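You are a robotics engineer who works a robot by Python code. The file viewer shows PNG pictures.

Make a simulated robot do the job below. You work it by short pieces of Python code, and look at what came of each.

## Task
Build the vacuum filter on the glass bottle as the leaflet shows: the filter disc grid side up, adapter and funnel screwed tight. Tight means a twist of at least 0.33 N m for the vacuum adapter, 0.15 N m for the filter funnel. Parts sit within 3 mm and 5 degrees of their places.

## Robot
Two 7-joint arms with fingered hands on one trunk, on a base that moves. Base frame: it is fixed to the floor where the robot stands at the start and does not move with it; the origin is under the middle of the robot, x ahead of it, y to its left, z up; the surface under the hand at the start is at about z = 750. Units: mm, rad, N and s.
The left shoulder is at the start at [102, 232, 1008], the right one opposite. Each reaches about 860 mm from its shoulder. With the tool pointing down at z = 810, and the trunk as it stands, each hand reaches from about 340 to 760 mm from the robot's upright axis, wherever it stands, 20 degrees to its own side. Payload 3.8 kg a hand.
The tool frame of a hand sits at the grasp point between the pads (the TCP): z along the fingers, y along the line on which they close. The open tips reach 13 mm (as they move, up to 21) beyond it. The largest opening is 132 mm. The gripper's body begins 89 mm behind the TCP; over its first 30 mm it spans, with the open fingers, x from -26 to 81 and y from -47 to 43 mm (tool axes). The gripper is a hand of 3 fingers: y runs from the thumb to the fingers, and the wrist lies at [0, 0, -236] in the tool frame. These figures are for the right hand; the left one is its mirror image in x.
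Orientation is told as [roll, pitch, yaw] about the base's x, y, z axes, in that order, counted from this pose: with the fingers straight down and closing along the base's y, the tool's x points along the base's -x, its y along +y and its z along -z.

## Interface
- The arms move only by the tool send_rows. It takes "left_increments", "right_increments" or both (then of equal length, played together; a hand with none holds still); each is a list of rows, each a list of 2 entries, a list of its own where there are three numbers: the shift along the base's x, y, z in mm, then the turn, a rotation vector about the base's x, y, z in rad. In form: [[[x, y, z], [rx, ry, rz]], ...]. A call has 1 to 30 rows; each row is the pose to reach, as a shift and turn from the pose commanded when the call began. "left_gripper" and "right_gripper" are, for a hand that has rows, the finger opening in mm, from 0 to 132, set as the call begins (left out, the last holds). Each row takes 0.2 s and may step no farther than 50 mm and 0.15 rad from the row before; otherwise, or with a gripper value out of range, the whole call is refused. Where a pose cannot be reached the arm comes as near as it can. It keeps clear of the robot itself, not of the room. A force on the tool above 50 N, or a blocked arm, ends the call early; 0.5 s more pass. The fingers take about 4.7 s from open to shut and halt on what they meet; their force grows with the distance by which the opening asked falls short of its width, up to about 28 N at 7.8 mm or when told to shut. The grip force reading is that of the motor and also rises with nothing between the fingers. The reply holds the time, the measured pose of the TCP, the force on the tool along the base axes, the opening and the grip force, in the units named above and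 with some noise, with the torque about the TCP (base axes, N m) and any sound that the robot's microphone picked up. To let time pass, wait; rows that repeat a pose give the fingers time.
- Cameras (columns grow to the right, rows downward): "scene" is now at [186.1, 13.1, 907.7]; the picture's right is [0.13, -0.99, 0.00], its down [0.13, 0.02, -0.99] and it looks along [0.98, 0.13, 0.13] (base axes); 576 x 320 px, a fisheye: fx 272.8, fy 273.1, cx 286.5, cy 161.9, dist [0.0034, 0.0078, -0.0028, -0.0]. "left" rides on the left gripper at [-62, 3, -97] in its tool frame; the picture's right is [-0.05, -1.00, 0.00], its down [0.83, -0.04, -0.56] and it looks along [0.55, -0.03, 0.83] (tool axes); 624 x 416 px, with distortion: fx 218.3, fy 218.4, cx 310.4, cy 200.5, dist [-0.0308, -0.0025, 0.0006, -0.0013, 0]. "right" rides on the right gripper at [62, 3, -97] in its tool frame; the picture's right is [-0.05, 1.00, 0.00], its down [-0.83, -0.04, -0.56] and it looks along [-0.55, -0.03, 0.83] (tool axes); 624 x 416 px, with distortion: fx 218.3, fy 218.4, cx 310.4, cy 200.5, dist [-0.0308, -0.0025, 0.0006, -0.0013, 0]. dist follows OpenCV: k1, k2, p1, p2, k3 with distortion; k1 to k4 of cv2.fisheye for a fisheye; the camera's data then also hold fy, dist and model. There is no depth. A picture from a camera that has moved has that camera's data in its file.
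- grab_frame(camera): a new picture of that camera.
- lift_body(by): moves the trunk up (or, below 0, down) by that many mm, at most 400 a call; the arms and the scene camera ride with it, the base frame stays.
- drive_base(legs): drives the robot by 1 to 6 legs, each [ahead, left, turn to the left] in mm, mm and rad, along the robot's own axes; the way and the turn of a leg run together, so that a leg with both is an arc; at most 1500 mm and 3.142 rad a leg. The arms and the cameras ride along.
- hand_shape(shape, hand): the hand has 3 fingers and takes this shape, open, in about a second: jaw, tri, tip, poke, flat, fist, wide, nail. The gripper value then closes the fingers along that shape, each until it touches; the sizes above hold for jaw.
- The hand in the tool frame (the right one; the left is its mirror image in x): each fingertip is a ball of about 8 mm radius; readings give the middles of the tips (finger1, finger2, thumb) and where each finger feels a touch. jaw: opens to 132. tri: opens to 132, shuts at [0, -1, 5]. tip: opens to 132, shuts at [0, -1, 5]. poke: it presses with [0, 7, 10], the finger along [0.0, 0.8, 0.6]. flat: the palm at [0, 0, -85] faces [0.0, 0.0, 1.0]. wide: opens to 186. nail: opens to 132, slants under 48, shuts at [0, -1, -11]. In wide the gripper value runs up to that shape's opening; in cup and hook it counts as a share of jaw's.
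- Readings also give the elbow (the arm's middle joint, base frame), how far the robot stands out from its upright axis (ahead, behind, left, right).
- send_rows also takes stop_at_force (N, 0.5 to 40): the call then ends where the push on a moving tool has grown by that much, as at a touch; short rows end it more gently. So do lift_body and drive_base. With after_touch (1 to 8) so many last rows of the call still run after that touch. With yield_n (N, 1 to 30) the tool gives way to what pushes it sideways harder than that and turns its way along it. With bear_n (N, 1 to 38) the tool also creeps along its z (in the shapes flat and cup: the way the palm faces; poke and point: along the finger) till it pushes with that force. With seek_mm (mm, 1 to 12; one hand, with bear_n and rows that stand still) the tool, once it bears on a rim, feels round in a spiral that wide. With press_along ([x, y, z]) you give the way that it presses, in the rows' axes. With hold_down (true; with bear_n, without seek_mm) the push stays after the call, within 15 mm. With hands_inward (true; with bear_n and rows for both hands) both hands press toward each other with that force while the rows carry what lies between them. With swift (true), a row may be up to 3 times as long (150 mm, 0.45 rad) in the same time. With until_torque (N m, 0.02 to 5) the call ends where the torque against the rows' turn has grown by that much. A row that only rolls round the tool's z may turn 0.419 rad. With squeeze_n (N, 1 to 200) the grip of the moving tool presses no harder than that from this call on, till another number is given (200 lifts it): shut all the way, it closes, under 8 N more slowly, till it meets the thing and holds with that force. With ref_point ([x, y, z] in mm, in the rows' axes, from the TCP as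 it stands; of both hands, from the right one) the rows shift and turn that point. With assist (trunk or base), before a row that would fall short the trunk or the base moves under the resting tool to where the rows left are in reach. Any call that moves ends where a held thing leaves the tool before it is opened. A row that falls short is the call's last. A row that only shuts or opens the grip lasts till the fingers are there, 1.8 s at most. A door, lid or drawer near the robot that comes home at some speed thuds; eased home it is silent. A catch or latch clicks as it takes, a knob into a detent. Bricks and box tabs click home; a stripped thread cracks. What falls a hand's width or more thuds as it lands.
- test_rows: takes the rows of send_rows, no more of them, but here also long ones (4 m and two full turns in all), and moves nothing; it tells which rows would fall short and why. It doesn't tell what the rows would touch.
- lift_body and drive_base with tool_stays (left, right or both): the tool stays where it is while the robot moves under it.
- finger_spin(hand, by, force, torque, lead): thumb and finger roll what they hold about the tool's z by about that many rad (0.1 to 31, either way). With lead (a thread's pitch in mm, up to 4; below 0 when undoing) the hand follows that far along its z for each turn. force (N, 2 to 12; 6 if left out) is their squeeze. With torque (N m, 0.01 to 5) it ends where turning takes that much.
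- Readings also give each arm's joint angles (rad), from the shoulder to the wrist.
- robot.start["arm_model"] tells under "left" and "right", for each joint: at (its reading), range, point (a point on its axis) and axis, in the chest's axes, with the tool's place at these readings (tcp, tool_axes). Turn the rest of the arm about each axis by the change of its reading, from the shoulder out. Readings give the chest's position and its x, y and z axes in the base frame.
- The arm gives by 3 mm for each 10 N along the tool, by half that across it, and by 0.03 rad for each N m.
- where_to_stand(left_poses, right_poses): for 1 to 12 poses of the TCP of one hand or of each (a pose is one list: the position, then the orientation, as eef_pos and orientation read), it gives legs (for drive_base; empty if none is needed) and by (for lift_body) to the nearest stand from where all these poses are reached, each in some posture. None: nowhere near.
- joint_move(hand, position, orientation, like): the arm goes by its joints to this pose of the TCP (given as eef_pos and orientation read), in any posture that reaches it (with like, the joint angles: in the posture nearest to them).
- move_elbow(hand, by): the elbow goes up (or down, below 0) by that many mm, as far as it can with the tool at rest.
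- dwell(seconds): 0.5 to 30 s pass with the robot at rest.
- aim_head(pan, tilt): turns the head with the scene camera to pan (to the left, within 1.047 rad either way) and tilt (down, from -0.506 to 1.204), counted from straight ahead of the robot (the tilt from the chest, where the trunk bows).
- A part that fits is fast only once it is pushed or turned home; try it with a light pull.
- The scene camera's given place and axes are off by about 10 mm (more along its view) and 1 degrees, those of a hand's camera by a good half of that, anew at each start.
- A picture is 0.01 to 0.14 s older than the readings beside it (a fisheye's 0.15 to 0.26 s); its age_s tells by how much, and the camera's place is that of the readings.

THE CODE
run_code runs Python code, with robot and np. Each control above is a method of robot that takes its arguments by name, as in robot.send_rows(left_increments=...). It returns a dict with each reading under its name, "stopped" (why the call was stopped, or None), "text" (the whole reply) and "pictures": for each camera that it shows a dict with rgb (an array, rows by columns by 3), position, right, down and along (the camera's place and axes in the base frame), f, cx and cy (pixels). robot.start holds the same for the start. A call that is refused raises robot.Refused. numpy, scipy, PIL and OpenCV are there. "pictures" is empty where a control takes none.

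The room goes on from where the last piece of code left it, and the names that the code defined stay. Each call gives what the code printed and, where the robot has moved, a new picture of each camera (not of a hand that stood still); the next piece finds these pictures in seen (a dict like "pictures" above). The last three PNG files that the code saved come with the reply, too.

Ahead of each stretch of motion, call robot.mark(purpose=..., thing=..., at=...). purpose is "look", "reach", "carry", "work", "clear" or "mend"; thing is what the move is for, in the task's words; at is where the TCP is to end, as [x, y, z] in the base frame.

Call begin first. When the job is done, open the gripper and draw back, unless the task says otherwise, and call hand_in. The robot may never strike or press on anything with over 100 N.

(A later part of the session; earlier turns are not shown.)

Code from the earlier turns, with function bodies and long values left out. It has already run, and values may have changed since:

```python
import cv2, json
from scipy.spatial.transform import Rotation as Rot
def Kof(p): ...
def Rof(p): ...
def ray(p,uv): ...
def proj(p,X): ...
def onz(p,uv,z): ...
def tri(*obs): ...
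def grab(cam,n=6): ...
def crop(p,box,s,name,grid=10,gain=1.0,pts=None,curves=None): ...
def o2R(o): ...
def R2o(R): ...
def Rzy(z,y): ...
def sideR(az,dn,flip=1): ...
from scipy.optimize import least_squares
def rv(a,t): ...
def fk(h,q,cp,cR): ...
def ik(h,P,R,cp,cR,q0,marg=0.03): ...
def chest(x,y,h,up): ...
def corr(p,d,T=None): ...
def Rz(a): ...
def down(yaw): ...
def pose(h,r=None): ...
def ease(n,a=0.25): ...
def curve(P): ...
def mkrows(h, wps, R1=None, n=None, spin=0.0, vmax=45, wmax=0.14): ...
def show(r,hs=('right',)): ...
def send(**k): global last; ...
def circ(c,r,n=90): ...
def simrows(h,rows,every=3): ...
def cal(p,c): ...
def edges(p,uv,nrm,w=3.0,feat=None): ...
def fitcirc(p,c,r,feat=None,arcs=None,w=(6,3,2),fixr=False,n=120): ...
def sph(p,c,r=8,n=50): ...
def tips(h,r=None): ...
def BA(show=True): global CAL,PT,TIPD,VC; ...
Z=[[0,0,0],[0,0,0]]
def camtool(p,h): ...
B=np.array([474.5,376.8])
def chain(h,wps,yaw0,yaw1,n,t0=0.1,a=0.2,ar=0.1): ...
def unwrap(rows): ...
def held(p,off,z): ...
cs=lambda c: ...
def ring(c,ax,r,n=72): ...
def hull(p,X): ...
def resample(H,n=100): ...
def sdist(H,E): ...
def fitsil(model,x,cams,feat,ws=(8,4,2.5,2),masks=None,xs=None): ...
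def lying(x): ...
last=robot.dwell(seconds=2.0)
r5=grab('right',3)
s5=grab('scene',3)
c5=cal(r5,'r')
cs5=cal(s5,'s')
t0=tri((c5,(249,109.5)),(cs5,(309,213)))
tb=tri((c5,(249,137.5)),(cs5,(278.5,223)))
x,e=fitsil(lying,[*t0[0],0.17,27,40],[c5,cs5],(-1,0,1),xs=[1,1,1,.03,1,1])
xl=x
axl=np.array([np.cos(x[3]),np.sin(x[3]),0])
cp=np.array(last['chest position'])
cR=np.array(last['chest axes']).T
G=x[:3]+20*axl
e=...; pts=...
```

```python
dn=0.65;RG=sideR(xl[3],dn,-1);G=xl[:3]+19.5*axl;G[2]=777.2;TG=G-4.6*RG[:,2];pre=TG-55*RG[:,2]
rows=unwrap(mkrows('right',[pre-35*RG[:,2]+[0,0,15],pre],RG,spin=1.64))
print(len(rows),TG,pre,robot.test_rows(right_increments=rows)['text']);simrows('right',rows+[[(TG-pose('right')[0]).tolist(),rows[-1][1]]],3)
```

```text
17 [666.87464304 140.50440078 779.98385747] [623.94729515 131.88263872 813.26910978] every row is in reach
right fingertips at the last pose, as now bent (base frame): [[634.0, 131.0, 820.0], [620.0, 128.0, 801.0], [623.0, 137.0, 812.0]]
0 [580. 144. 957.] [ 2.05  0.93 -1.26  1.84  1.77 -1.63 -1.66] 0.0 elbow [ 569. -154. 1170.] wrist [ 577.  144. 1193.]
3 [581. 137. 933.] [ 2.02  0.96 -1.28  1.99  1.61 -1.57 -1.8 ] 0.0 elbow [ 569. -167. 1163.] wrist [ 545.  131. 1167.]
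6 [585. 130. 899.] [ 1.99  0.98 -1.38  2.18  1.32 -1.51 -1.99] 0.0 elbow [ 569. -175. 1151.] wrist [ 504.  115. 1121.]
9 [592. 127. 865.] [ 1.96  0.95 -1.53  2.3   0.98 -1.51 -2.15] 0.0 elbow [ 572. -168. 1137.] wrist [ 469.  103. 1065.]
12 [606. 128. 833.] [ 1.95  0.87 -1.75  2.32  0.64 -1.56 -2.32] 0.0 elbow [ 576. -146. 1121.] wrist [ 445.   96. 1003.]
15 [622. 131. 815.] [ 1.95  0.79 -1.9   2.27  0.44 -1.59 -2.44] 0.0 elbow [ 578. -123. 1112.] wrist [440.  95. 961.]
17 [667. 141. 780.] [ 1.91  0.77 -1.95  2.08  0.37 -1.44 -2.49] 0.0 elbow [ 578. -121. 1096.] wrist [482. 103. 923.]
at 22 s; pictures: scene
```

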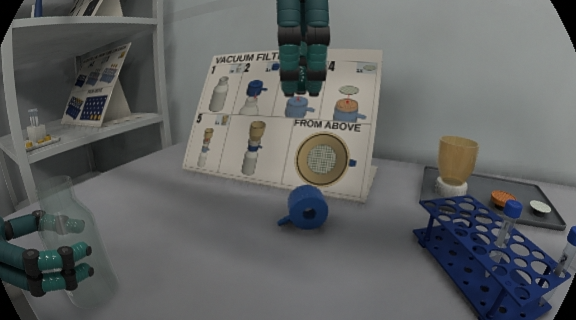

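```python
pre=TG-22*axl+[0,0,42]
rows=unwrap(mkrows('right',[pre],RG,spin=1.64))
robot.mark(purpose="mend",thing="fallen vacuum adapter",at=TG.tolist())
send(right_increments=rows,right_gripper=74);CMD=pre.copy()
r6=grab('right');c6=cal(r6,'r');print(pre,camtool(r6,'right')[0])
x,e=fitsil(lambda y:lying([y[0],y[1],777.2,y[2],27.05,39]),[xl[0],xl[1],xl[3]],[c6],(-1,-0.5,1.5),xs=[1,1,.03]);print(x,e)
crop(r6,(190,100,420,280),5,'a.png',grid=20,gain='auto',curves=[proj(c6,lying(xl))])
```

```text
t 25.9 stopped: None
  right [643.5, 135.8, 822.2] [-0.007, 0.919, -2.946] F [0.4, 0.0, 0.3] T [0.0, -0.02, 0.02] gap 73.1 grip 0.0 
    tips [[11.9, 43.9, 5.2], [-11.9, 44.8, 5.2], [-1.2, -45.8, 4.1]] q [1.934, 0.82, -1.859, 2.224, 0.431, -1.546, -2.536]
  | left_touch: [[-12.5, 32.8, 4.0], [10.7, 30.6, 4.3], [0.1, -35.0, 1.4]]
  | right joints allow a turn about the tool's z of: [5.934, -1.222]
[645.30538213 136.17231309 821.98385747] [642.21541147 135.93031444 822.07776032]
[649.59815631 137.72752872   0.19644978] 0.20374516473169535
at 26 s; pictures: scene, right, a.png
```

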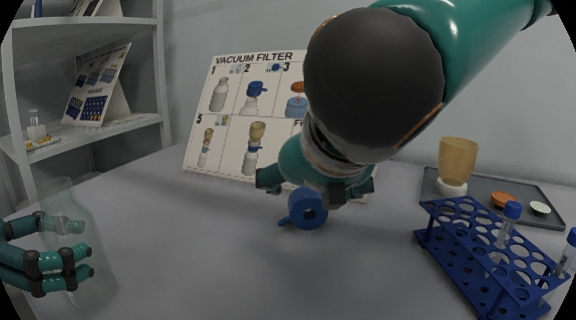

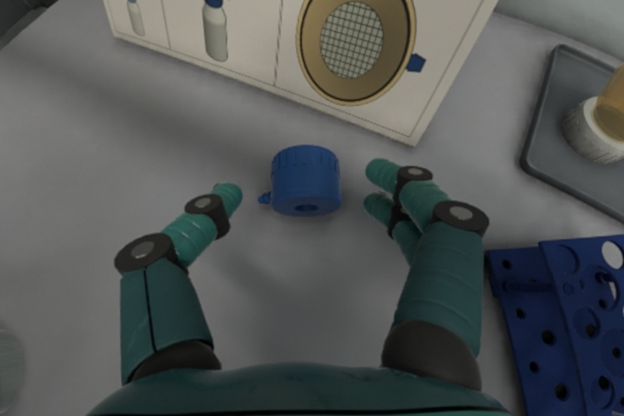

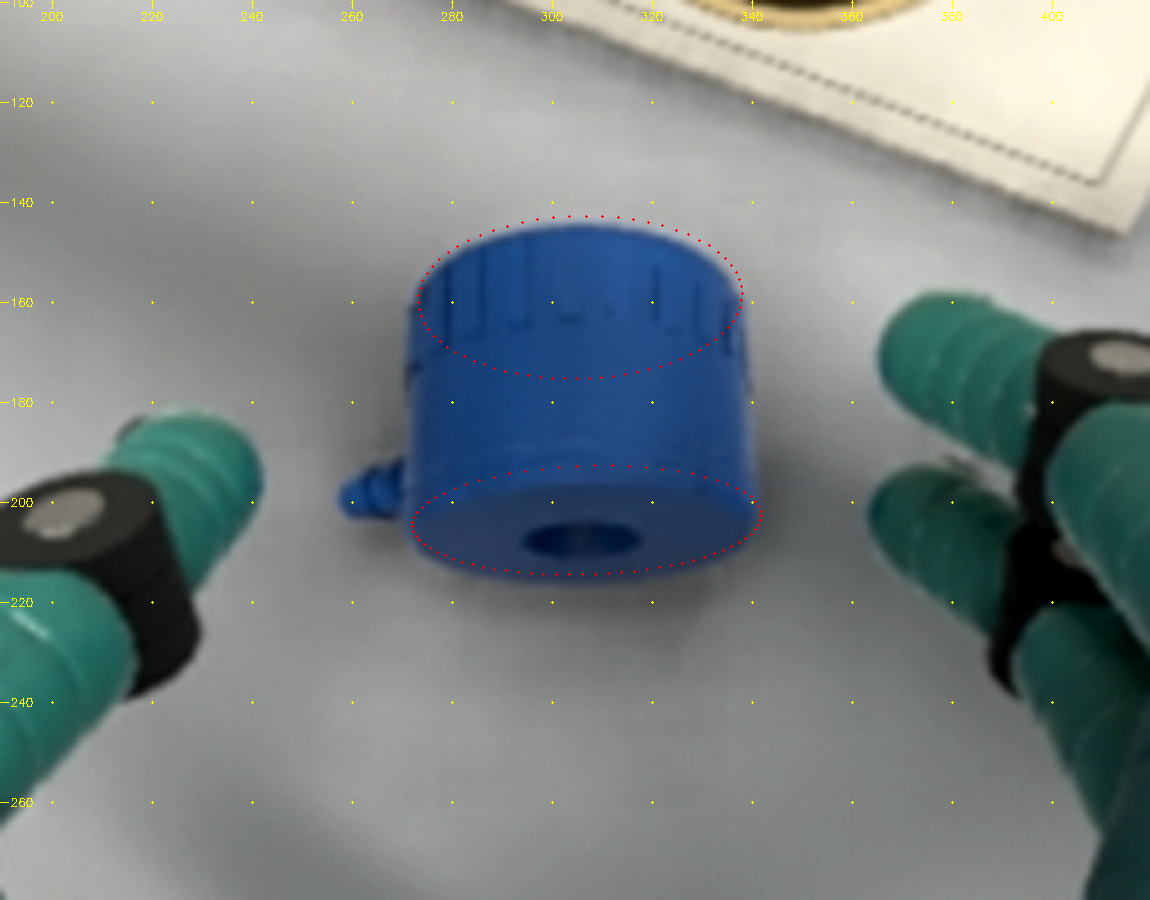

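```python
_pose=pose
def pose(h,r=None):
    if r is not None: return _pose(h,r)
    a,b=camtool(grab(h,1),h);u,_,vt=np.linalg.svd(b);return a,u@vt
xl[:2]=x[:2];G=xl[:3]+19.5*axl;G[2]=777.2;TG=G-4.6*RG[:,2]
rows=mkrows('right',[TG],RG,n=5)
send(right_increments=rows)
r7=grab('right');print(TG,camtool(r7,'right')[0])
send(right_increments=[Z]*2,right_gripper=0,squeeze_n=10)
r8=grab('right');c8=cal(r8,'r')
def cylm(y,R=27.05,L=39):
    ax=np.array([np.cos(y[3])*np.cos(y[4]),np.sin(y[3])*np.cos(y[4]),np.sin(y[4])]);return np.r_[ring(y[:3],ax,R),ring(y[:3]+L*ax,ax,R)]
crop(r7,(190,100,420,280),4,'a.png',grid=20,gain='auto',curves=[proj(cal(r7,'r'),lying(xl))])
crop(r8,(190,100,420,280),5,'b.png',grid=20,gain='auto',curves=[proj(c8,lying(xl))])
```

```text
t 27.3 stopped: None
  right [668.1, 140.2, 778.1] [0.011, 0.926, -2.933] F [-0.4, -0.1, -0.1] T [-0.01, -0.01, -0.01] gap 73.1 grip 0.2 
    tips [[11.9, 43.9, 5.2], [-11.9, 44.8, 5.2], [-1.2, -45.8, 4.1]] q [1.866, 0.775, -1.902, 2.079, 0.351, -1.463, -2.538]
  | left_touch: [[-12.0, 32.6, 4.7], [10.9, 31.2, 4.0], [-0.2, -35.3, 0.7]]
  | right joints allow a turn about the tool's z of: [5.76, -1.047]
[665.12607756 140.84624089 779.98385747] [666.34033458 140.85099576 778.88196748]
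t 29.1 stopped: None
  right [668.1, 140.0, 778.2] [0.011, 0.926, -2.935] F [-0.2, 0.4, -0.3] T [0.01, 0.02, 0.03] gap 48.2 grip 10.5 
    tips [[11.9, 31.2, 4.7], [-11.7, 31.6, 4.5], [0.2, -32.1, 4.3]] q [1.866, 0.775, -1.902, 2.079, 0.351, -1.463, -2.538]
  | left_mean force: [0.31, 0.2, 0.13]
  | left_touch: [[-12.5, 32.5, 3.6], [11.4, 31.5, 4.0], [0.3, -35.2, 0.8]]
  | right_mean force: [0.06, -0.07, 0.16]
  | right_touch: [[10.9, 26.8, 5.3], [-9.7, 26.1, 3.3], [0.5, -26.1, 3.3]]
  | right joints allow a turn about the tool's z of: [5.76, -1.047]
at 29 s; pictures: scene, right, a.png, b.png
```

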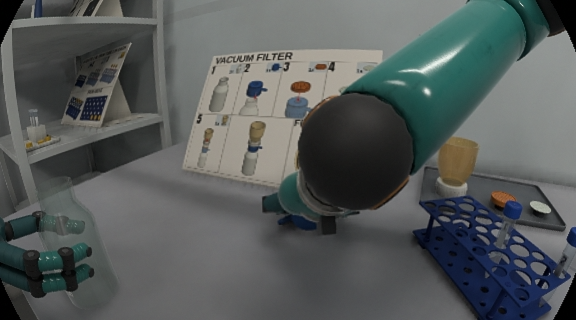

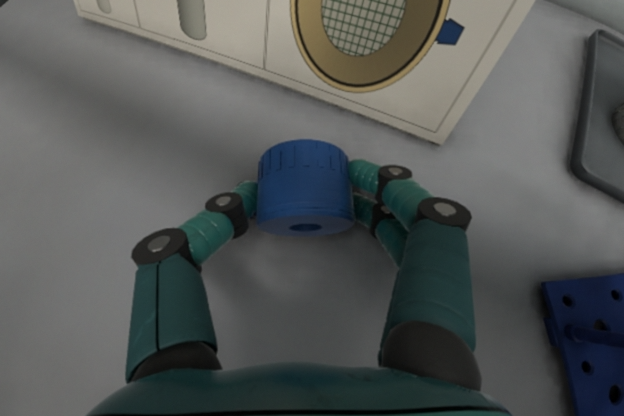

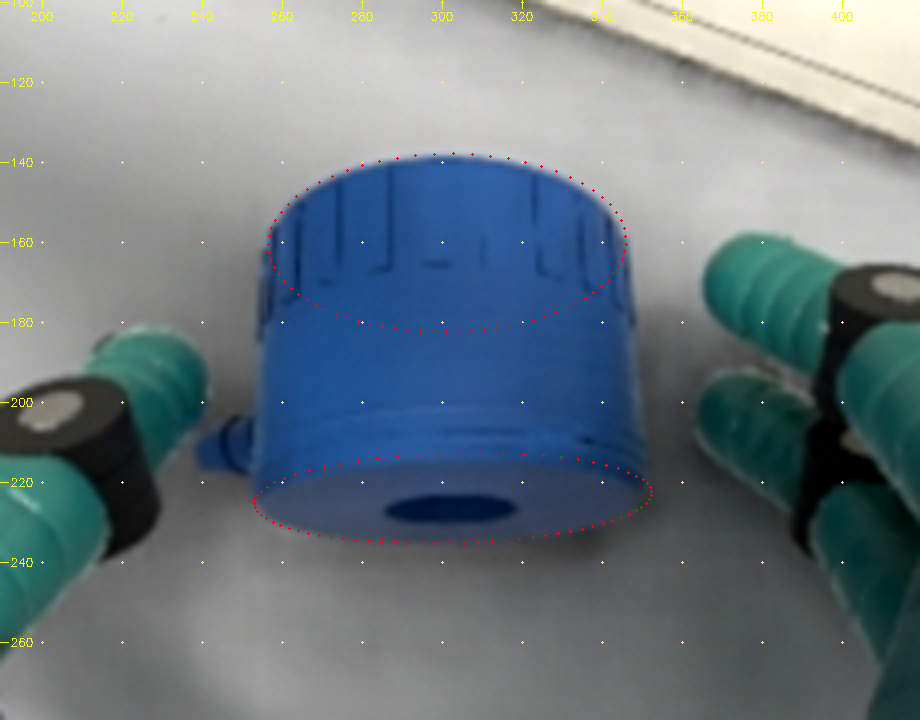

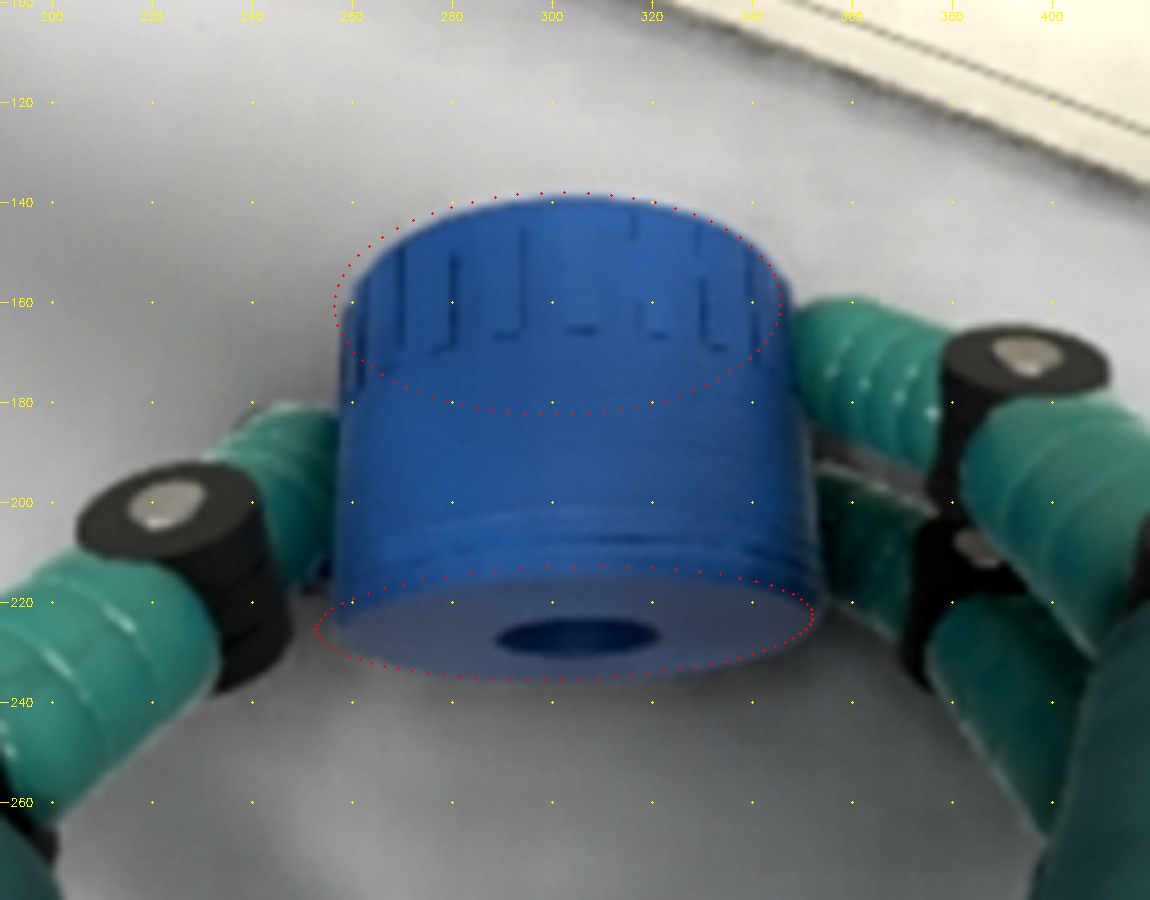

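```python
y8,e=fitsil(cylm,[*xl[:3],xl[3],0],[c8],(-0.3,-1,1.3),xs=[1,1,1,.03,.03]);print(y8,e)
p8,R8=camtool(r8,'right');lat=np.array([-axl[1],axl[0],0])
Gh=G-1.6*lat;gin=R8.T@(Gh-p8);ain=R8.T@axl;print(gin,ain)
RU=rv(lat,np.pi/2)@R8;SP=np.array([590,235.])
T=np.r_[SP,780]-RU@gin
p0,Ra=pose('right');n=16
P=curve([p0,p0+[-6,2,18],T+[10,-10,12],T])(ease(n))-p0;s=np.r_[0,0,ease(n-2,0.18)]
rows=[[P[i].tolist(),(lat*np.pi/2*s[i]).tolist()] for i in range(n)];print(np.diff(s).max()*np.pi/2,(P[:,2]+777).round(),(s*90).round())
print(robot.test_rows(right_increments=rows)['text']);simrows('right',rows,5)
```

```text
[650.05267374 136.70446726 775.97265141   0.19319604  -0.02132107] 0.2609019706760899
[0.10207137 1.1718025  3.08160698] [0.60351845 0.00024365 0.79739765]
0.13103835882955314 [779. 785. 792. 795. 795. 795. 795. 794. 794. 794. 794. 793. 792. 786. 782. 781.] [ 0.  0.  2.  7. 15. 22. 30. 37. 45. 53. 60. 68. 75. 83. 88. 90.]
right hand would fall short: row 9, 10, 11, 12, 13, 14, 15, 16 (row 9: joint 7 at its end (1 is at the shoulder); short by 13.0 mm and 0.157 rad; another posture of the arm reaches the last pose; with assist the robot looks for a place from which the rows are in reach)
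right fingertips at the last pose, as now bent (base frame): [[605.0, 206.0, 772.0], [586.0, 202.0, 787.0], [583.0, 267.0, 780.0]]
0 [666. 141. 781.] [ 1.87  0.77 -1.9   2.08  0.36 -1.47 -2.54] 0.0 elbow [ 578. -127. 1086.] wrist [481. 104. 924.]
5 [642. 165. 797.] [ 1.97  0.8  -1.73  1.99  0.93 -1.26 -2.83] 0.0 elbow [ 578. -124. 1125.] wrist [ 524.  142. 1001.]
10 [613. 212. 795.] [ 2.07  0.66 -1.73  1.7   1.57 -1.15 -3.  ] 60.7 elbow [ 573.  -73. 1144.] wrist [ 566.  203. 1028.]
15 [592. 237. 783.] [ 1.59  0.47 -1.    1.39  1.57 -1.75 -3.  ] 115.0 elbow [555. -62. 994.] wrist [ 626.  227. 1021.]
at 29 s; pictures: scene
```

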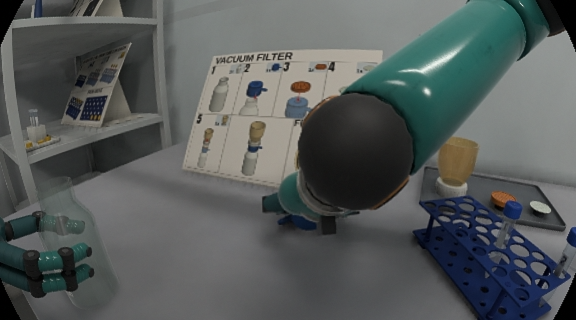

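```python
SP=np.array([570,245.])
for dy in (-0.9,-1.2):
    RU=Rz(dy)@rv(lat,np.pi/2)@R8;T=np.r_[SP,780]-RU@gin;n=18
    P=curve([p0,p0+[-6,2,18],T+[10,-10,12],T])(ease(n))-p0;s=np.r_[0,0,ease(n-2,0.18)]
    rows=[[P[i].tolist(),Rot.from_matrix(Rz(dy*s[i])@rv(lat,np.pi/2*s[i])).as_rotvec().tolist()] for i in range(n)]
    print(np.diff(s).max()*np.hypot(dy,np.pi/2),robot.test_rows(right_increments=rows)['text']);simrows('right',rows,5)
```

```text
0.1319023230809463 every row is in reach
right fingertips at the last pose, as now bent (base frame): [[557.0, 215.0, 772.0], [543.0, 228.0, 787.0], [591.0, 270.0, 780.0]]
0 [666. 141. 781.] [ 1.87  0.77 -1.9   2.08  0.36 -1.47 -2.54] 0.0 elbow [ 578. -127. 1086.] wrist [481. 104. 924.]
5 [641. 161. 797.] [ 1.93  0.73 -1.69  1.97  0.89 -1.44 -2.64] 0.0 elbow [ 578. -106. 1109.] wrist [508. 160. 993.]
10 [607. 205. 796.] [ 1.86  0.65 -1.44  1.57  1.51 -1.41 -2.81] 0.0 elbow [ 576.  -86. 1085.] wrist [ 602.  207. 1032.]
15 [576. 241. 788.] [ 1.64  0.65 -1.22  1.35  1.87 -1.3  -2.87] 0.0 elbow [ 569. -109. 1023.] wrist [674. 169. 990.]
17 [572. 245. 783.] [ 1.58  0.66 -1.18  1.34  1.93 -1.26 -2.89] 0.0 elbow [ 564. -119. 1007.] wrist [682. 153. 971.]
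0.1440229307139568 every row is in reach
right fingertips at the last pose, as now bent (base frame): [[549.0, 221.0, 772.0], [539.0, 237.0, 787.0], [598.0, 263.0, 780.0]]
0 [666. 141. 781.] [ 1.87  0.77 -1.9   2.08  0.36 -1.47 -2.54] 0.0 elbow [ 578. -127. 1086.] wrist [481. 104. 924.]
5 [641. 161. 797.] [ 1.92  0.71 -1.67  1.94  0.91 -1.48 -2.61] 0.0 elbow [ 578. -100. 1104.] wrist [508. 169. 993.]
10 [606. 204. 796.] [ 1.83  0.65 -1.4   1.57  1.48 -1.44 -2.64] 0.0 elbow [ 576.  -87. 1077.] wrist [ 602.  208. 1032.]
15 [575. 241. 788.] [ 1.57  0.73 -1.17  1.53  1.75 -1.17 -2.52] 0.0 elbow [ 566. -142. 1015.] wrist [650. 144. 990.]
17 [572. 244. 783.] [ 1.5   0.76 -1.14  1.56  1.77 -1.08 -2.51] 0.0 elbow [ 559. -159.  998.] wrist [650. 124. 971.]
at 29 s; pictures: scene
```

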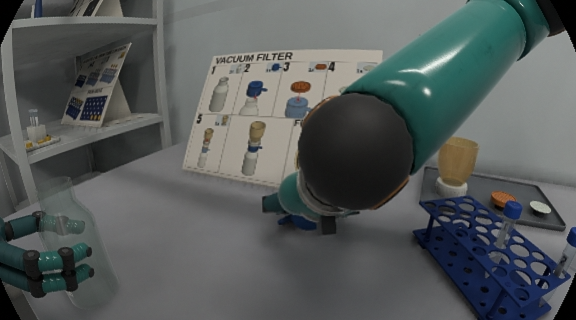

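```python
robot.mark(purpose="mend",thing="fallen vacuum adapter: stand it upright",at=(T-[0,0,10]).tolist())
send(right_increments=rows)
r9=grab('right');s9=grab('scene');c9=cal(r9,'r');cs9=cal(s9,'s');p9,R9=camtool(r9,'right');print(p9+R9@gin,R9@ain)
def cylv(y,R=27.05,L=39):
    ax=np.array([y[3],y[4],1.]);ax/=np.linalg.norm(ax);return np.r_[ring(y[:3]+L/2*ax,ax,R),ring(y[:3]-L/2*ax,ax,R)]
y9,e=fitsil(cylv,[*(p9+R9@gin),0,0],[c9,cs9],(-0.3,-1,1.3),xs=[1,1,1,.03,.03]);print(y9,e)
crop(r9,(190,100,420,280),5,'a.png',grid=20,gain='auto',curves=[proj(c8,cylm(y8))])
u,v=proj(cs9,y9[:3]).astype(int)
crop(s9,(u-55,v-50,u+55,v+45),8,'b.png',gain='auto',curves=[proj(cs9,cylv(y9))])
```

```text
t 33.1 stopped: None
  right [572.5, 245.2, 784.6] [-0.007, -0.648, 2.148] F [0.0, 0.6, -0.9] T [0.03, 0.01, 0.02] gap 48.2 grip 9.5 
    tips [[11.9, 31.2, 4.7], [-11.7, 31.6, 4.5], [0.2, -32.1, 4.3]] q [1.517, 0.773, -1.157, 1.569, 1.784, -1.059, -2.501]
  | left_touch: [[-12.2, 33.7, 4.0], [10.4, 31.5, 3.8], [0.9, -35.6, 0.9]]
  | right_touch: [[10.7, 26.9, 5.8], [-10.2, 26.0, 3.8], [1.4, -26.7, 3.1]]
  | right joints allow a turn about the tool's z of: [6.109, -0.524]
[571.66022741 245.12901828 782.52731297] [ 0.00362255  0.00301436 -1.00007291]
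[571.22665364 246.51064077 782.06140917   0.01392751  -0.02842791] 0.3711768757056363
at 33 s; pictures: scene, right, a.png, b.png
```

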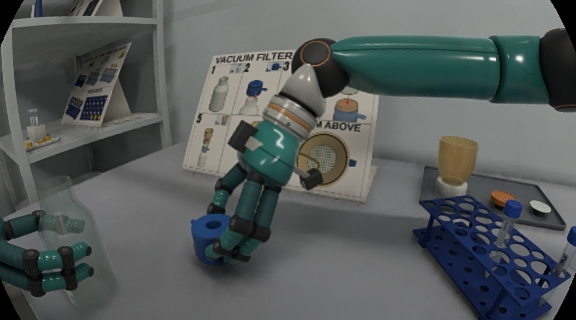

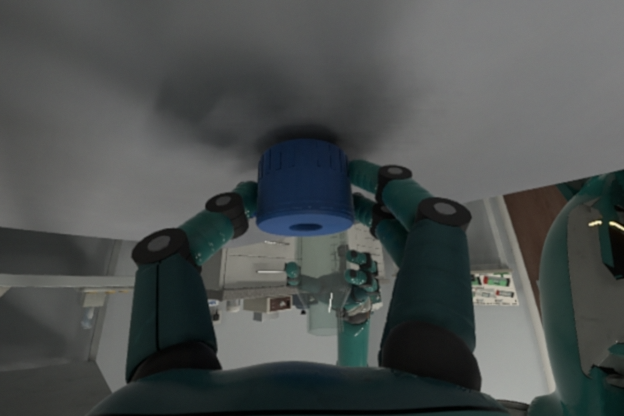

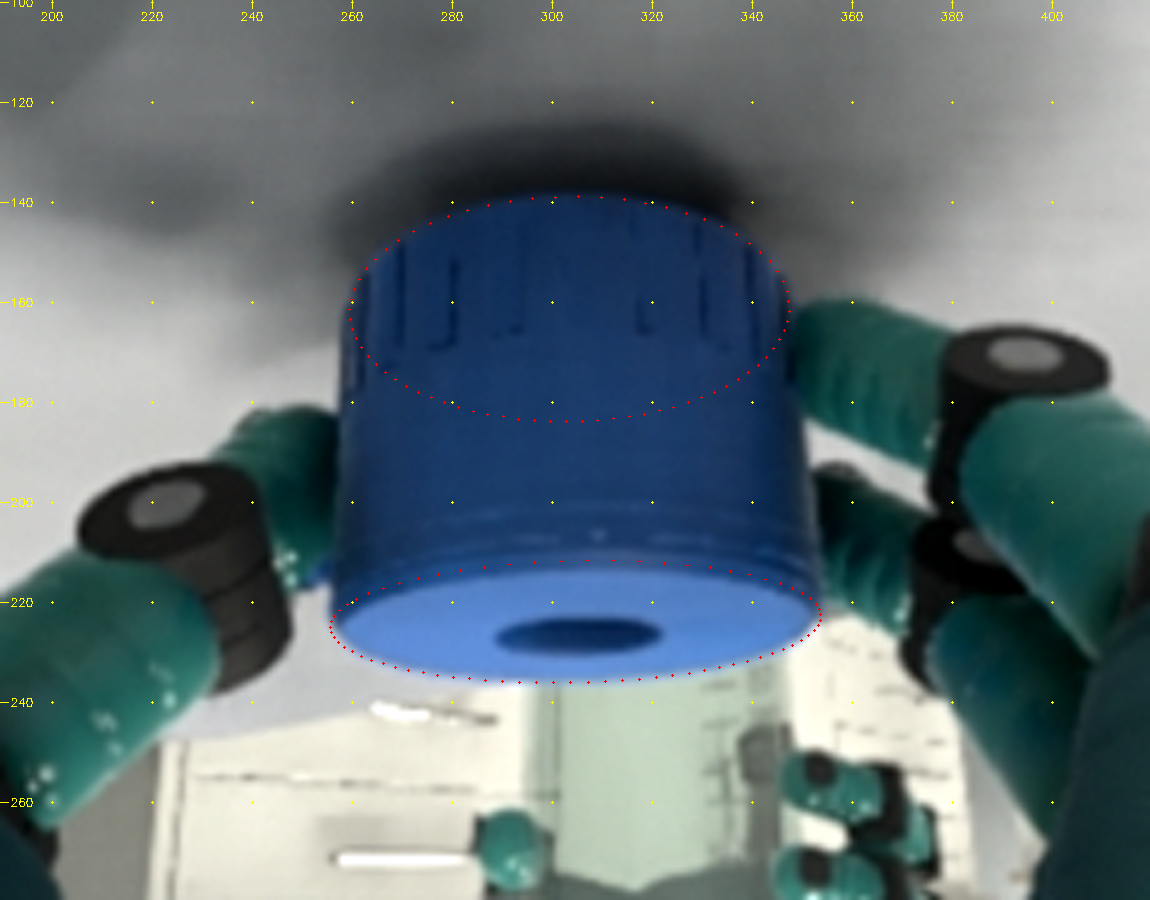

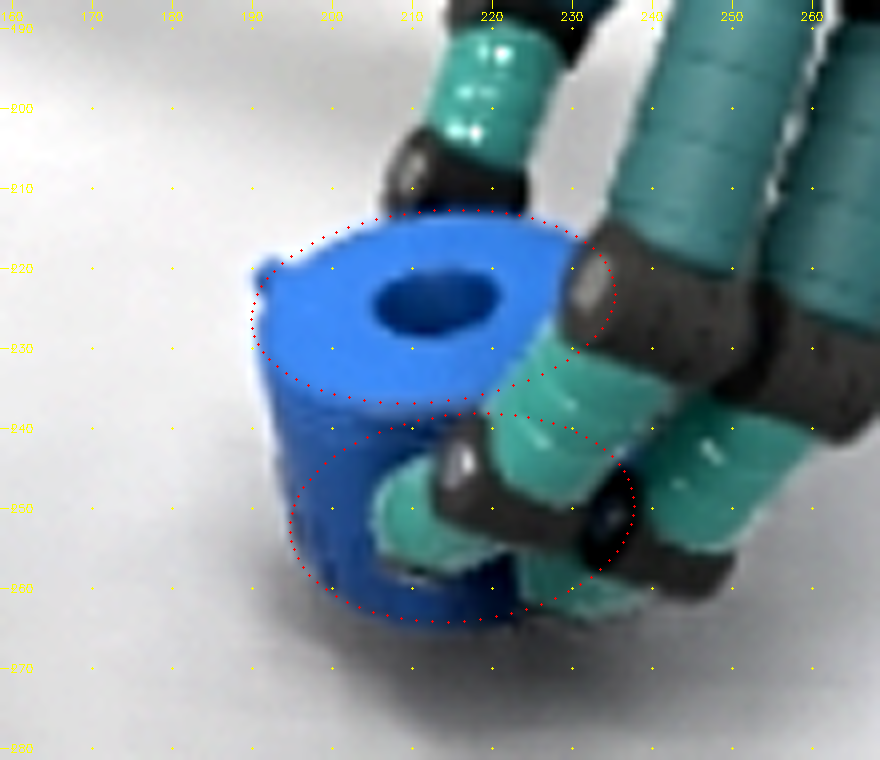

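```python
send(right_increments=[[[0,0,-d],[0,0,0]] for d in(4,8,10.5,12,13,14,15,16)],stop_at_force=2.5)
p,R=pose('right');print('centre',p+R@gin)
```

```text
t 35.0 stopped: stopped in row 7 (right hand): the force on the tool changed by as much as was asked; the commanded pose now lies on the row's line, as far along as the tool got
  right [573.3, 243.4, 772.4] [-0.005, -0.647, 2.147] F [-0.9, 0.3, 1.0] T [-0.06, 0.02, -0.01] gap 48.1 grip 10.5 
    tips [[11.9, 31.2, 4.7], [-11.7, 31.6, 4.5], [0.2, -32.1, 4.3]] q [1.497, 0.763, -1.161, 1.553, 1.773, -1.054, -2.52]
  | left_touch: [[-12.1, 32.8, 3.7], [10.7, 30.7, 4.2], [0.2, -35.2, 0.7]]
  | right_touch: [[11.2, 26.3, 5.8], [-9.4, 26.1, 3.4], [0.7, -25.9, 3.0]]
  | right joints allow a turn about the tool's z of: [6.109, -0.349]
  | stopped in row 7 (right hand): the force on the tool changed by as much as was asked; the commanded pose now lies on the row's line, as far along as the tool got
centre [572.73107247 243.40907048 769.86139311]
at 35 s; pictures: scene, right
```

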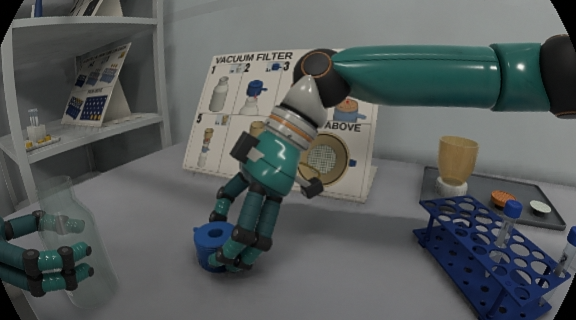

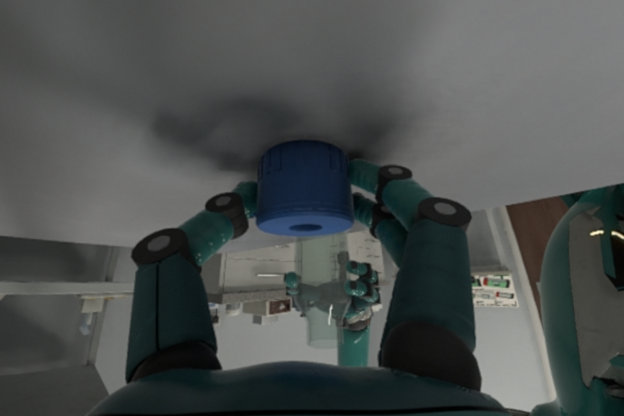

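```python
C=(p+R@gin);T=np.r_[C[:2],779]
robot.mark(purpose="mend",thing="vacuum adapter: grip anew from above",at=T.tolist())
send(right_increments=[Z],right_gripper=72)
yaw=1.6
send(right_increments=mkrows('right',[T],down(yaw),n=9))
r10=grab('right');s10=grab('scene');c10=cal(r10,'r');cs10=cal(s10,'s');p,R=camtool(r10,'right')
f=fitcirc(c10,np.r_[C[:2],789.3],9.4,(0,-1,-1));print(f,R.T@(f[0]-p))
y,e=fitsil(lambda y:cylv(np.r_[y,0,0]),[*C],[c10,cs10],(-0.3,-1,1.3));print(y,e,R.T@(y-p))
crop(r10,(190,100,420,280),5,'a.png',grid=20,gain='auto',curves=[proj(c10,cylv(np.r_[y,0,0]))]+[sph(c10,p+R@t) for t in np.array(last['right_fingertips'])])
```

```text
t 36.2 stopped: None
  right [573.3, 243.4, 772.4] [-0.005, -0.647, 2.147] F [0.4, -0.3, 0.1] T [-0.01, -0.03, 0.0] gap 71.2 grip 0.0 
    tips [[11.8, 43.0, 4.6], [-12.3, 43.5, 5.1], [0.6, -44.8, 3.8]] q [1.497, 0.764, -1.161, 1.553, 1.772, -1.052, -2.52]
  | left_mean force: [0.2, -0.22, 0.1]
  | left_touch: [[-11.9, 32.9, 3.6], [11.7, 30.9, 4.6], [0.3, -35.2, 0.9]]
  | right_mean force: [-0.12, -0.15, 0.38]
  | right joints allow a turn about the tool's z of: [6.109, -0.349]
t 38.5 stopped: None
  right [570.0, 243.7, 777.8] [0.003, -0.002, 1.595] F [-0.6, -0.3, -1.5] T [0.0, 0.05, 0.04] gap 71.5 grip 0.0 
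    tips [[11.8, 43.9, 5.4], [-12.3, 43.5, 5.1], [0.6, -44.8, 3.8]] q [1.847, 0.532, -1.433, 1.531, 1.485, -1.398, -1.503]
  | left_touch: [[-12.0, 33.5, 4.2], [11.5, 31.1, 3.6], [0.7, -34.7, 1.3]]
  | right joints allow a turn about the tool's z of: [4.538, -1.396]
(array([571.97375151, 247.46625676, 789.3       ]), np.float64(9.538481621316055), 0.15202301789982403) [-1.40187778 -0.60811292 -9.38071298]
[571.84160465 246.00906107 769.9785597 ] 0.664856607708578 [ 0.13150376 -0.48102255  9.93734438]
at 38 s; pictures: scene, right, a.png
```

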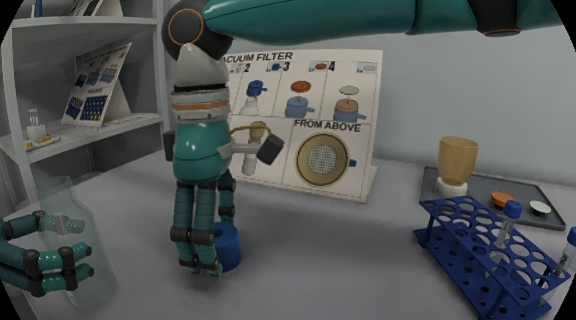

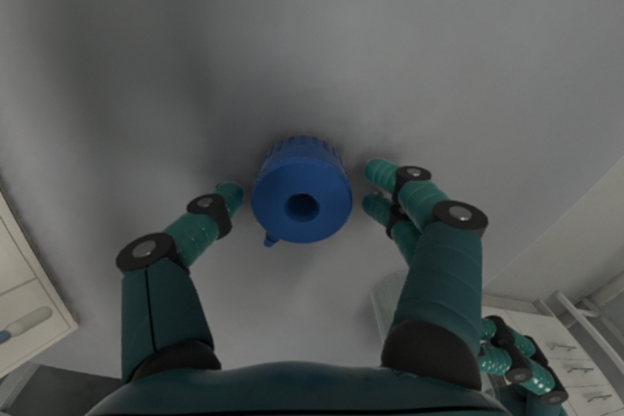

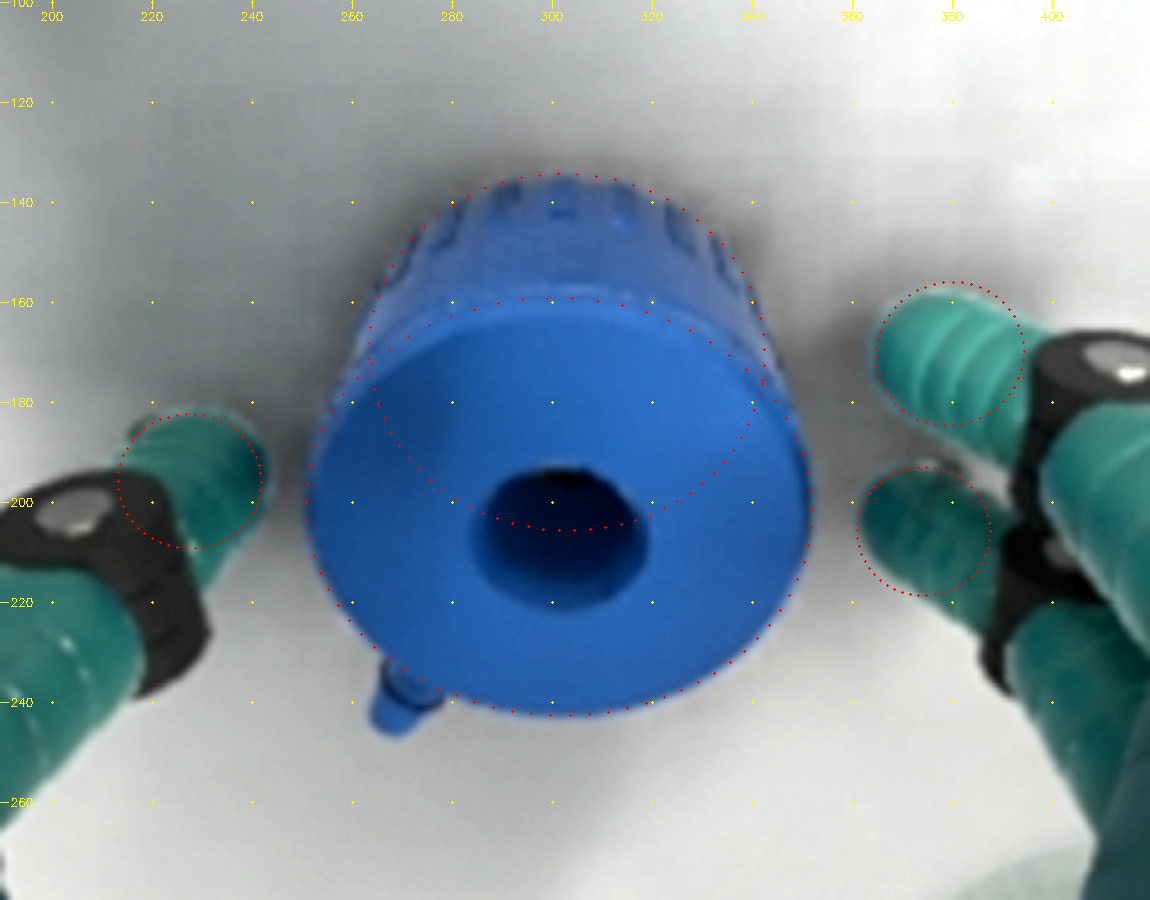

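```python
send(right_increments=[Z],right_gripper=0,squeeze_n=10)
r11=grab('right')
def inhand(rp,z=-11,r=9.4):
    c=cal(rp,'r');p,R=camtool(rp,'right');f=fitcirc(c,p+R@[0,0,z],r,(0,-1,-1),w=(8,4,3));return (R.T@(f[0]-p)).round(2),round(f[1],2),round(f[2],2)
print(inhand(r10),inhand(r11))
```

```text
t 40.1 stopped: None
  right [570.0, 243.8, 777.6] [0.003, -0.002, 1.597] F [0.6, 0.0, 0.4] T [0.0, 0.02, 0.0] gap 47.9 grip 10.4 
    tips [[12.0, 31.9, 4.3], [-12.5, 30.7, 4.8], [0.4, -31.1, 3.5]] q [1.845, 0.532, -1.433, 1.531, 1.484, -1.398, -1.504]
  | left_mean force: [0.14, -0.22, -0.01]
  | left_touch: [[-12.9, 33.0, 3.7], [11.0, 30.9, 4.1], [0.0, -35.0, 1.1]]
  | right_mean force: [-0.22, 0.09, 0.07]
  | right_touch: [[9.8, 25.4, 3.9], [-9.3, 25.4, 4.9], [0.7, -25.8, 3.3]]
  | right joints allow a turn about the tool's z of: [4.538, -1.396]
(array([ -0.26,  -0.46, -11.  ]), np.float64(9.37), 0.17) (array([ -0.14,   1.18, -11.  ]), np.float64(9.51), 0.14)
at 40 s; pictures: scene, right
```

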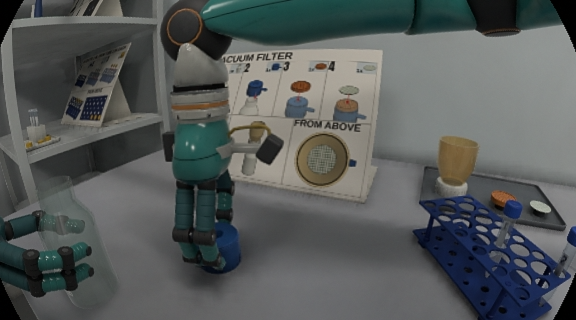

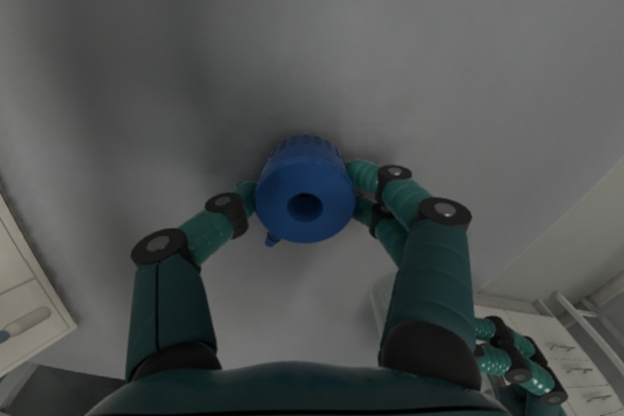

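```python
offA=np.array([-0.1,1.2,0]);yaw=3.0;T=np.r_[B,888.4+29.5+10]-down(yaw)@offA
robot.mark(purpose="carry",thing="vacuum adapter",at=T.tolist())
p0,Ra=pose('right')
send(right_increments=[[[0,0,d],[0,0,a]] for d,a in[(4,0),(12,0.04),(22,0.12),(30,0.2)]])
h=inhand(grab('right',3));print(h)
if np.linalg.norm(h[0][:2]-offA[:2])<0.8:
    send(right_increments=unwrap(chain('right',[[555,268,895],[510,330,938],T],1.8,yaw,14,t0=0.0,a=0.3,ar=0.25)))
    r12=grab('right');l12=grab('left');s12=grab('scene');print(inhand(r12));a,b=camtool(r12,'right');print(T,a,R2o(b))
    cs=lambda c:[proj(c,circ([*B,z],r)) for z,r in[(888.4,20.5)]]+[proj(c,circ(held(r12,offA,z),27)) for z in(-11,29.5)]
    crop(r12,(190,100,400,280),5,'a.png',grid=20,gain='auto',curves=cs(cal(r12,'r')))
    crop(l12,(220,270,380,400),6,'b.png',grid=20,gain='auto',curves=cs(cal(l12,'l')))
    crop(s12,(0,110,120,230),8,'c.png',gain='auto',curves=cs(cal(s12,'s')))
```

```text
t 41.3 stopped: None
  right [569.9, 244.8, 808.0] [0.003, -0.003, 1.797] F [0.6, -0.3, 0.6] T [0.02, 0.01, -0.01] gap 47.6 grip 10.3 
    tips [[12.0, 31.9, 4.3], [-12.5, 30.7, 4.8], [0.1, -32.8, 4.2]] q [1.885, 0.553, -1.4, 1.555, 1.524, -1.442, -1.698]
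  | left_touch: [[-12.2, 33.2, 4.1], [10.6, 30.8, 4.3], [0.1, -35.2, 0.9]]
  | right_touch: [[10.3, 25.1, 4.0], [-9.7, 25.7, 5.3], [0.9, -25.8, 4.9]]
  | right joints allow a turn about the tool's z of: [4.712, -1.222]
(array([  0.21,   1.04, -11.  ]), np.float64(9.48), 0.18)
max step 22.9 0.108
t 44.4 stopped: None
  right [472.3, 378.5, 927.2] [0.003, -0.002, 3.0] F [-0.7, -1.0, -1.1] T [0.01, 0.0, -0.01] gap 47.6 grip 9.6 
    tips [[12.0, 31.9, 4.3], [-12.5, 30.7, 4.8], [0.1, -32.8, 4.2]] q [2.175, 0.161, -1.267, 1.213, 1.677, -1.621, -2.786]
  | left_touch: [[-11.7, 33.0, 4.6], [10.9, 30.8, 3.9], [0.6, -35.7, 1.7]]
  | right_touch: [[10.2, 26.5, 5.2], [-9.9, 26.6, 5.2], [0.6, -25.8, 4.4]]
  | right joints allow a turn about the tool's z of: [6.283, -0.175]
(array([  0.22,   1.03, -11.  ]), np.float64(9.45), 0.15)
[474.76834326 377.973879   927.9       ] [473.03659593 378.77628981 927.70214474] [ 0.00288386 -0.00228839  2.99957594]
at 44 s; pictures: scene, right, a.png, b.png, c.png
```

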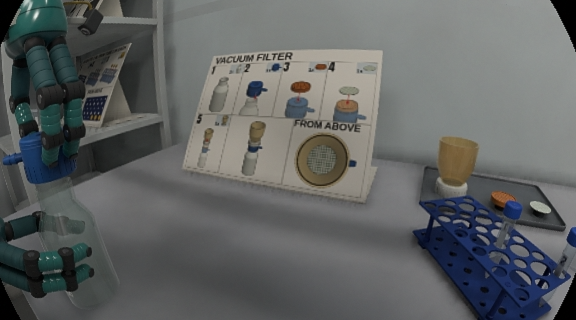

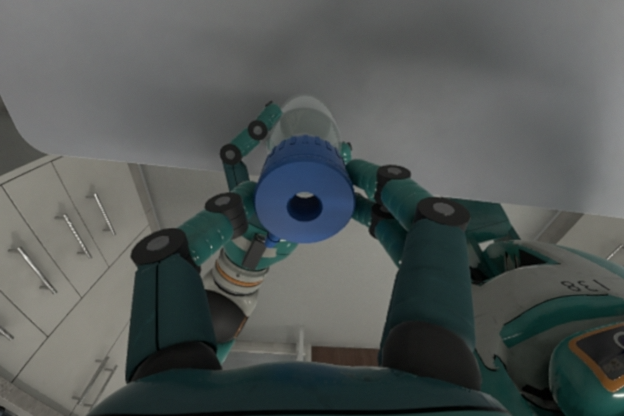

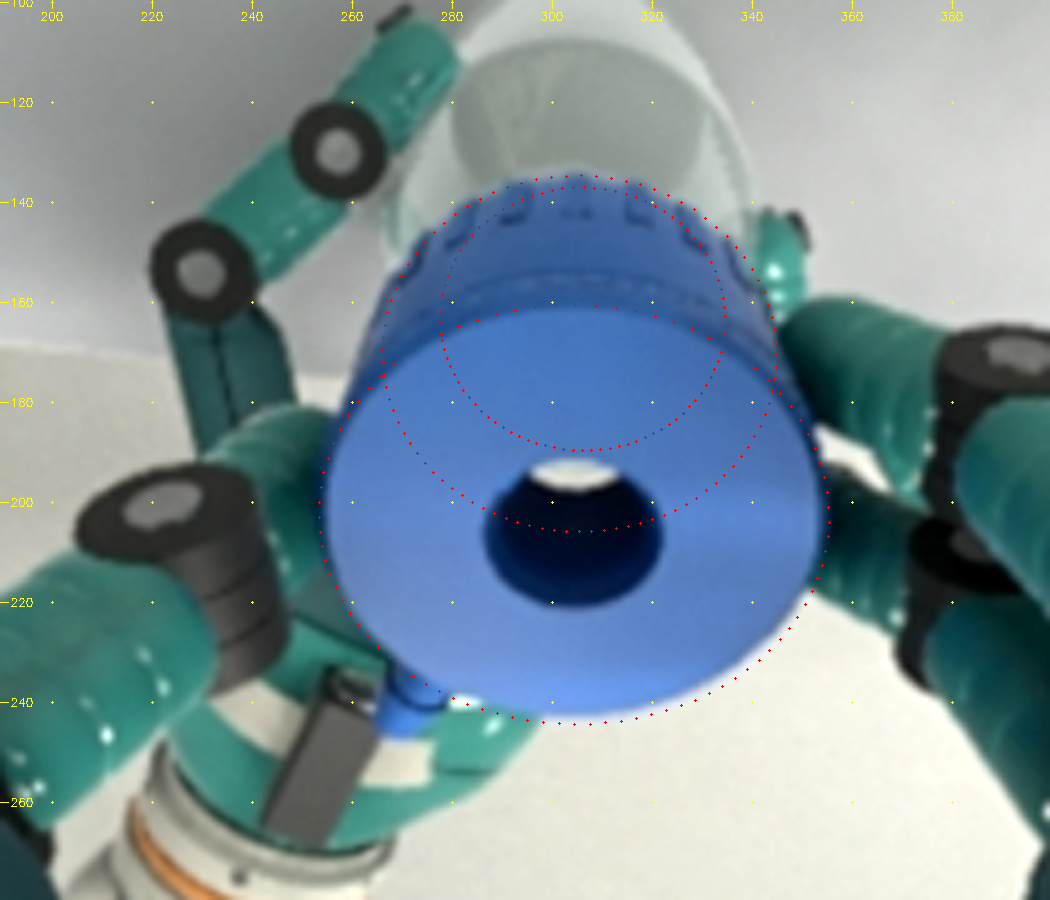

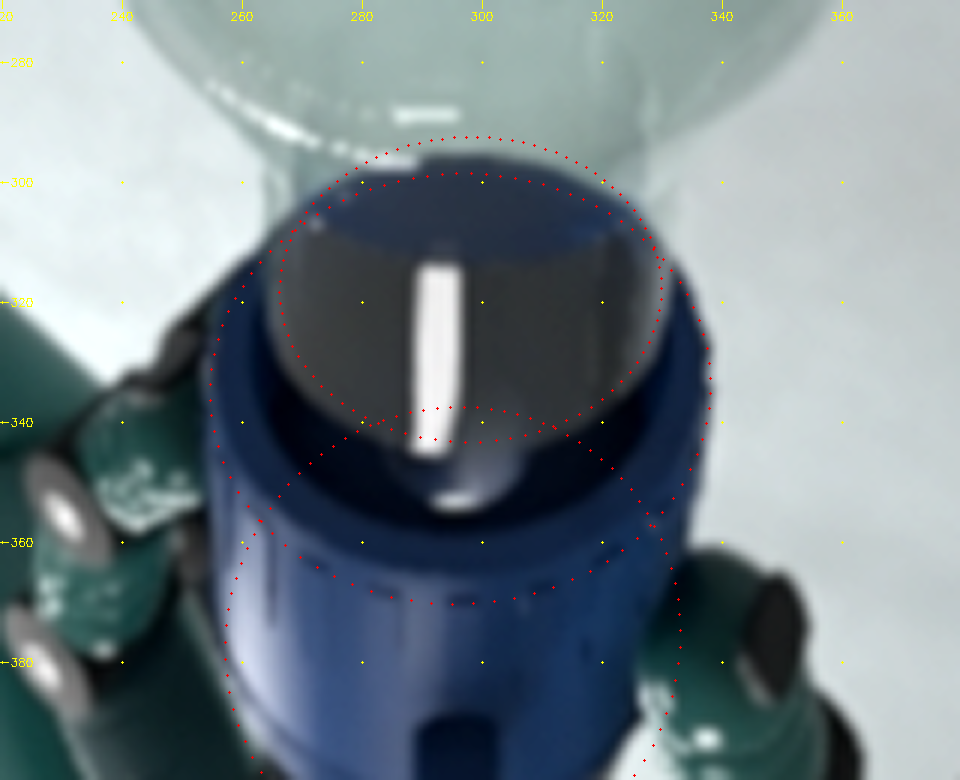

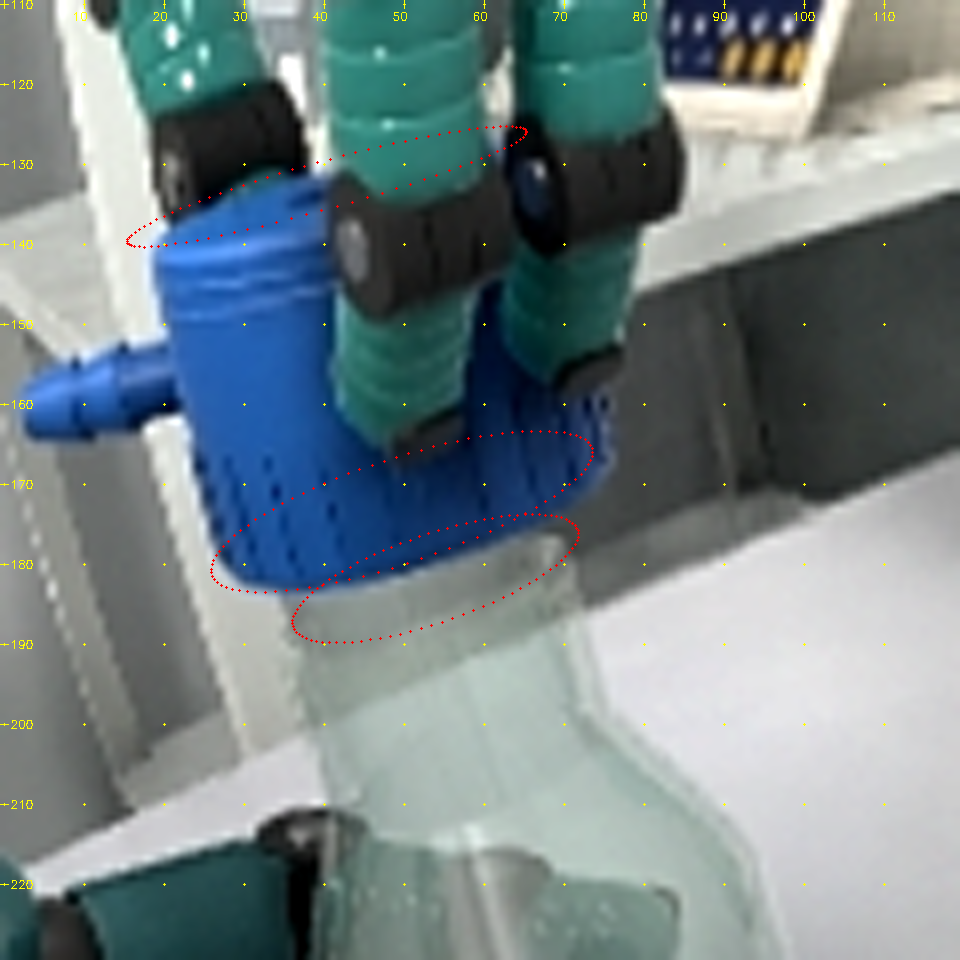

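```python
robot.mark(purpose="carry",thing="vacuum adapter",at=[474,378.5,908])
send(right_increments=[[[1.0,0,-d],[0,0,0]] for d in(3,6,8,10,12,14,16,18,20,22,24,26,28)],stop_at_force=4)
r13=grab('right');l13=grab('left');s13=grab('scene');print(inhand(r13));a,b=camtool(r13,'right');print(a,R2o(b),last['left_wrist_force'],last['left_torque'])
cs=lambda c:[proj(c,circ([*B,z],r)) for z,r in[(888.4,20.5)]]+[proj(c,circ(held(r13,offA,z),27)) for z in(-11,29.5)]
crop(l13,(220,270,380,400),6,'b.png',grid=20,gain='auto')
crop(s13,(0,110,120,230),8,'c.png',gain='auto',curves=cs(cal(s13,'s')))
```

```text
t 46.7 stopped: stopped in row 9 (right hand): the force on the tool changed by as much as was asked; the commanded pose now lies on the row's line, as far along as the tool got
  right [474.8, 376.8, 913.4] [0.001, -0.002, 2.998] F [-0.2, 0.0, 1.3] T [0.04, -0.01, 0.02] gap 47.9 grip 9.5 
    tips [[12.0, 31.9, 4.3], [-11.8, 31.8, 4.8], [0.2, -31.9, 2.3]] q [2.15, 0.159, -1.276, 1.222, 1.658, -1.606, -2.784]
  | left_touch: [[-11.4, 32.5, 3.9], [11.4, 31.2, 4.4], [0.6, -35.4, 0.8]]
  | right_touch: [[10.4, 25.8, 4.9], [-10.8, 26.2, 5.0], [1.0, -26.3, 4.0]]
  | right joints allow a turn about the tool's z of: [6.283, -0.175]
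  | stopped in row 9 (right hand): the force on the tool changed by as much as was asked; the commanded pose now lies on the row's line, as far along as the tool got
(array([  0.53,   1.55, -11.  ]), np.float64(9.56), 0.17)
[472.89932104 377.23997611 915.02845269] [ 0.00152459 -0.00422679  2.9977041 ] [-1.2, 0.6, 0.1] [-0.02, -0.02, -0.02]
at 47 s; pictures: scene, right, b.png, c.png
```

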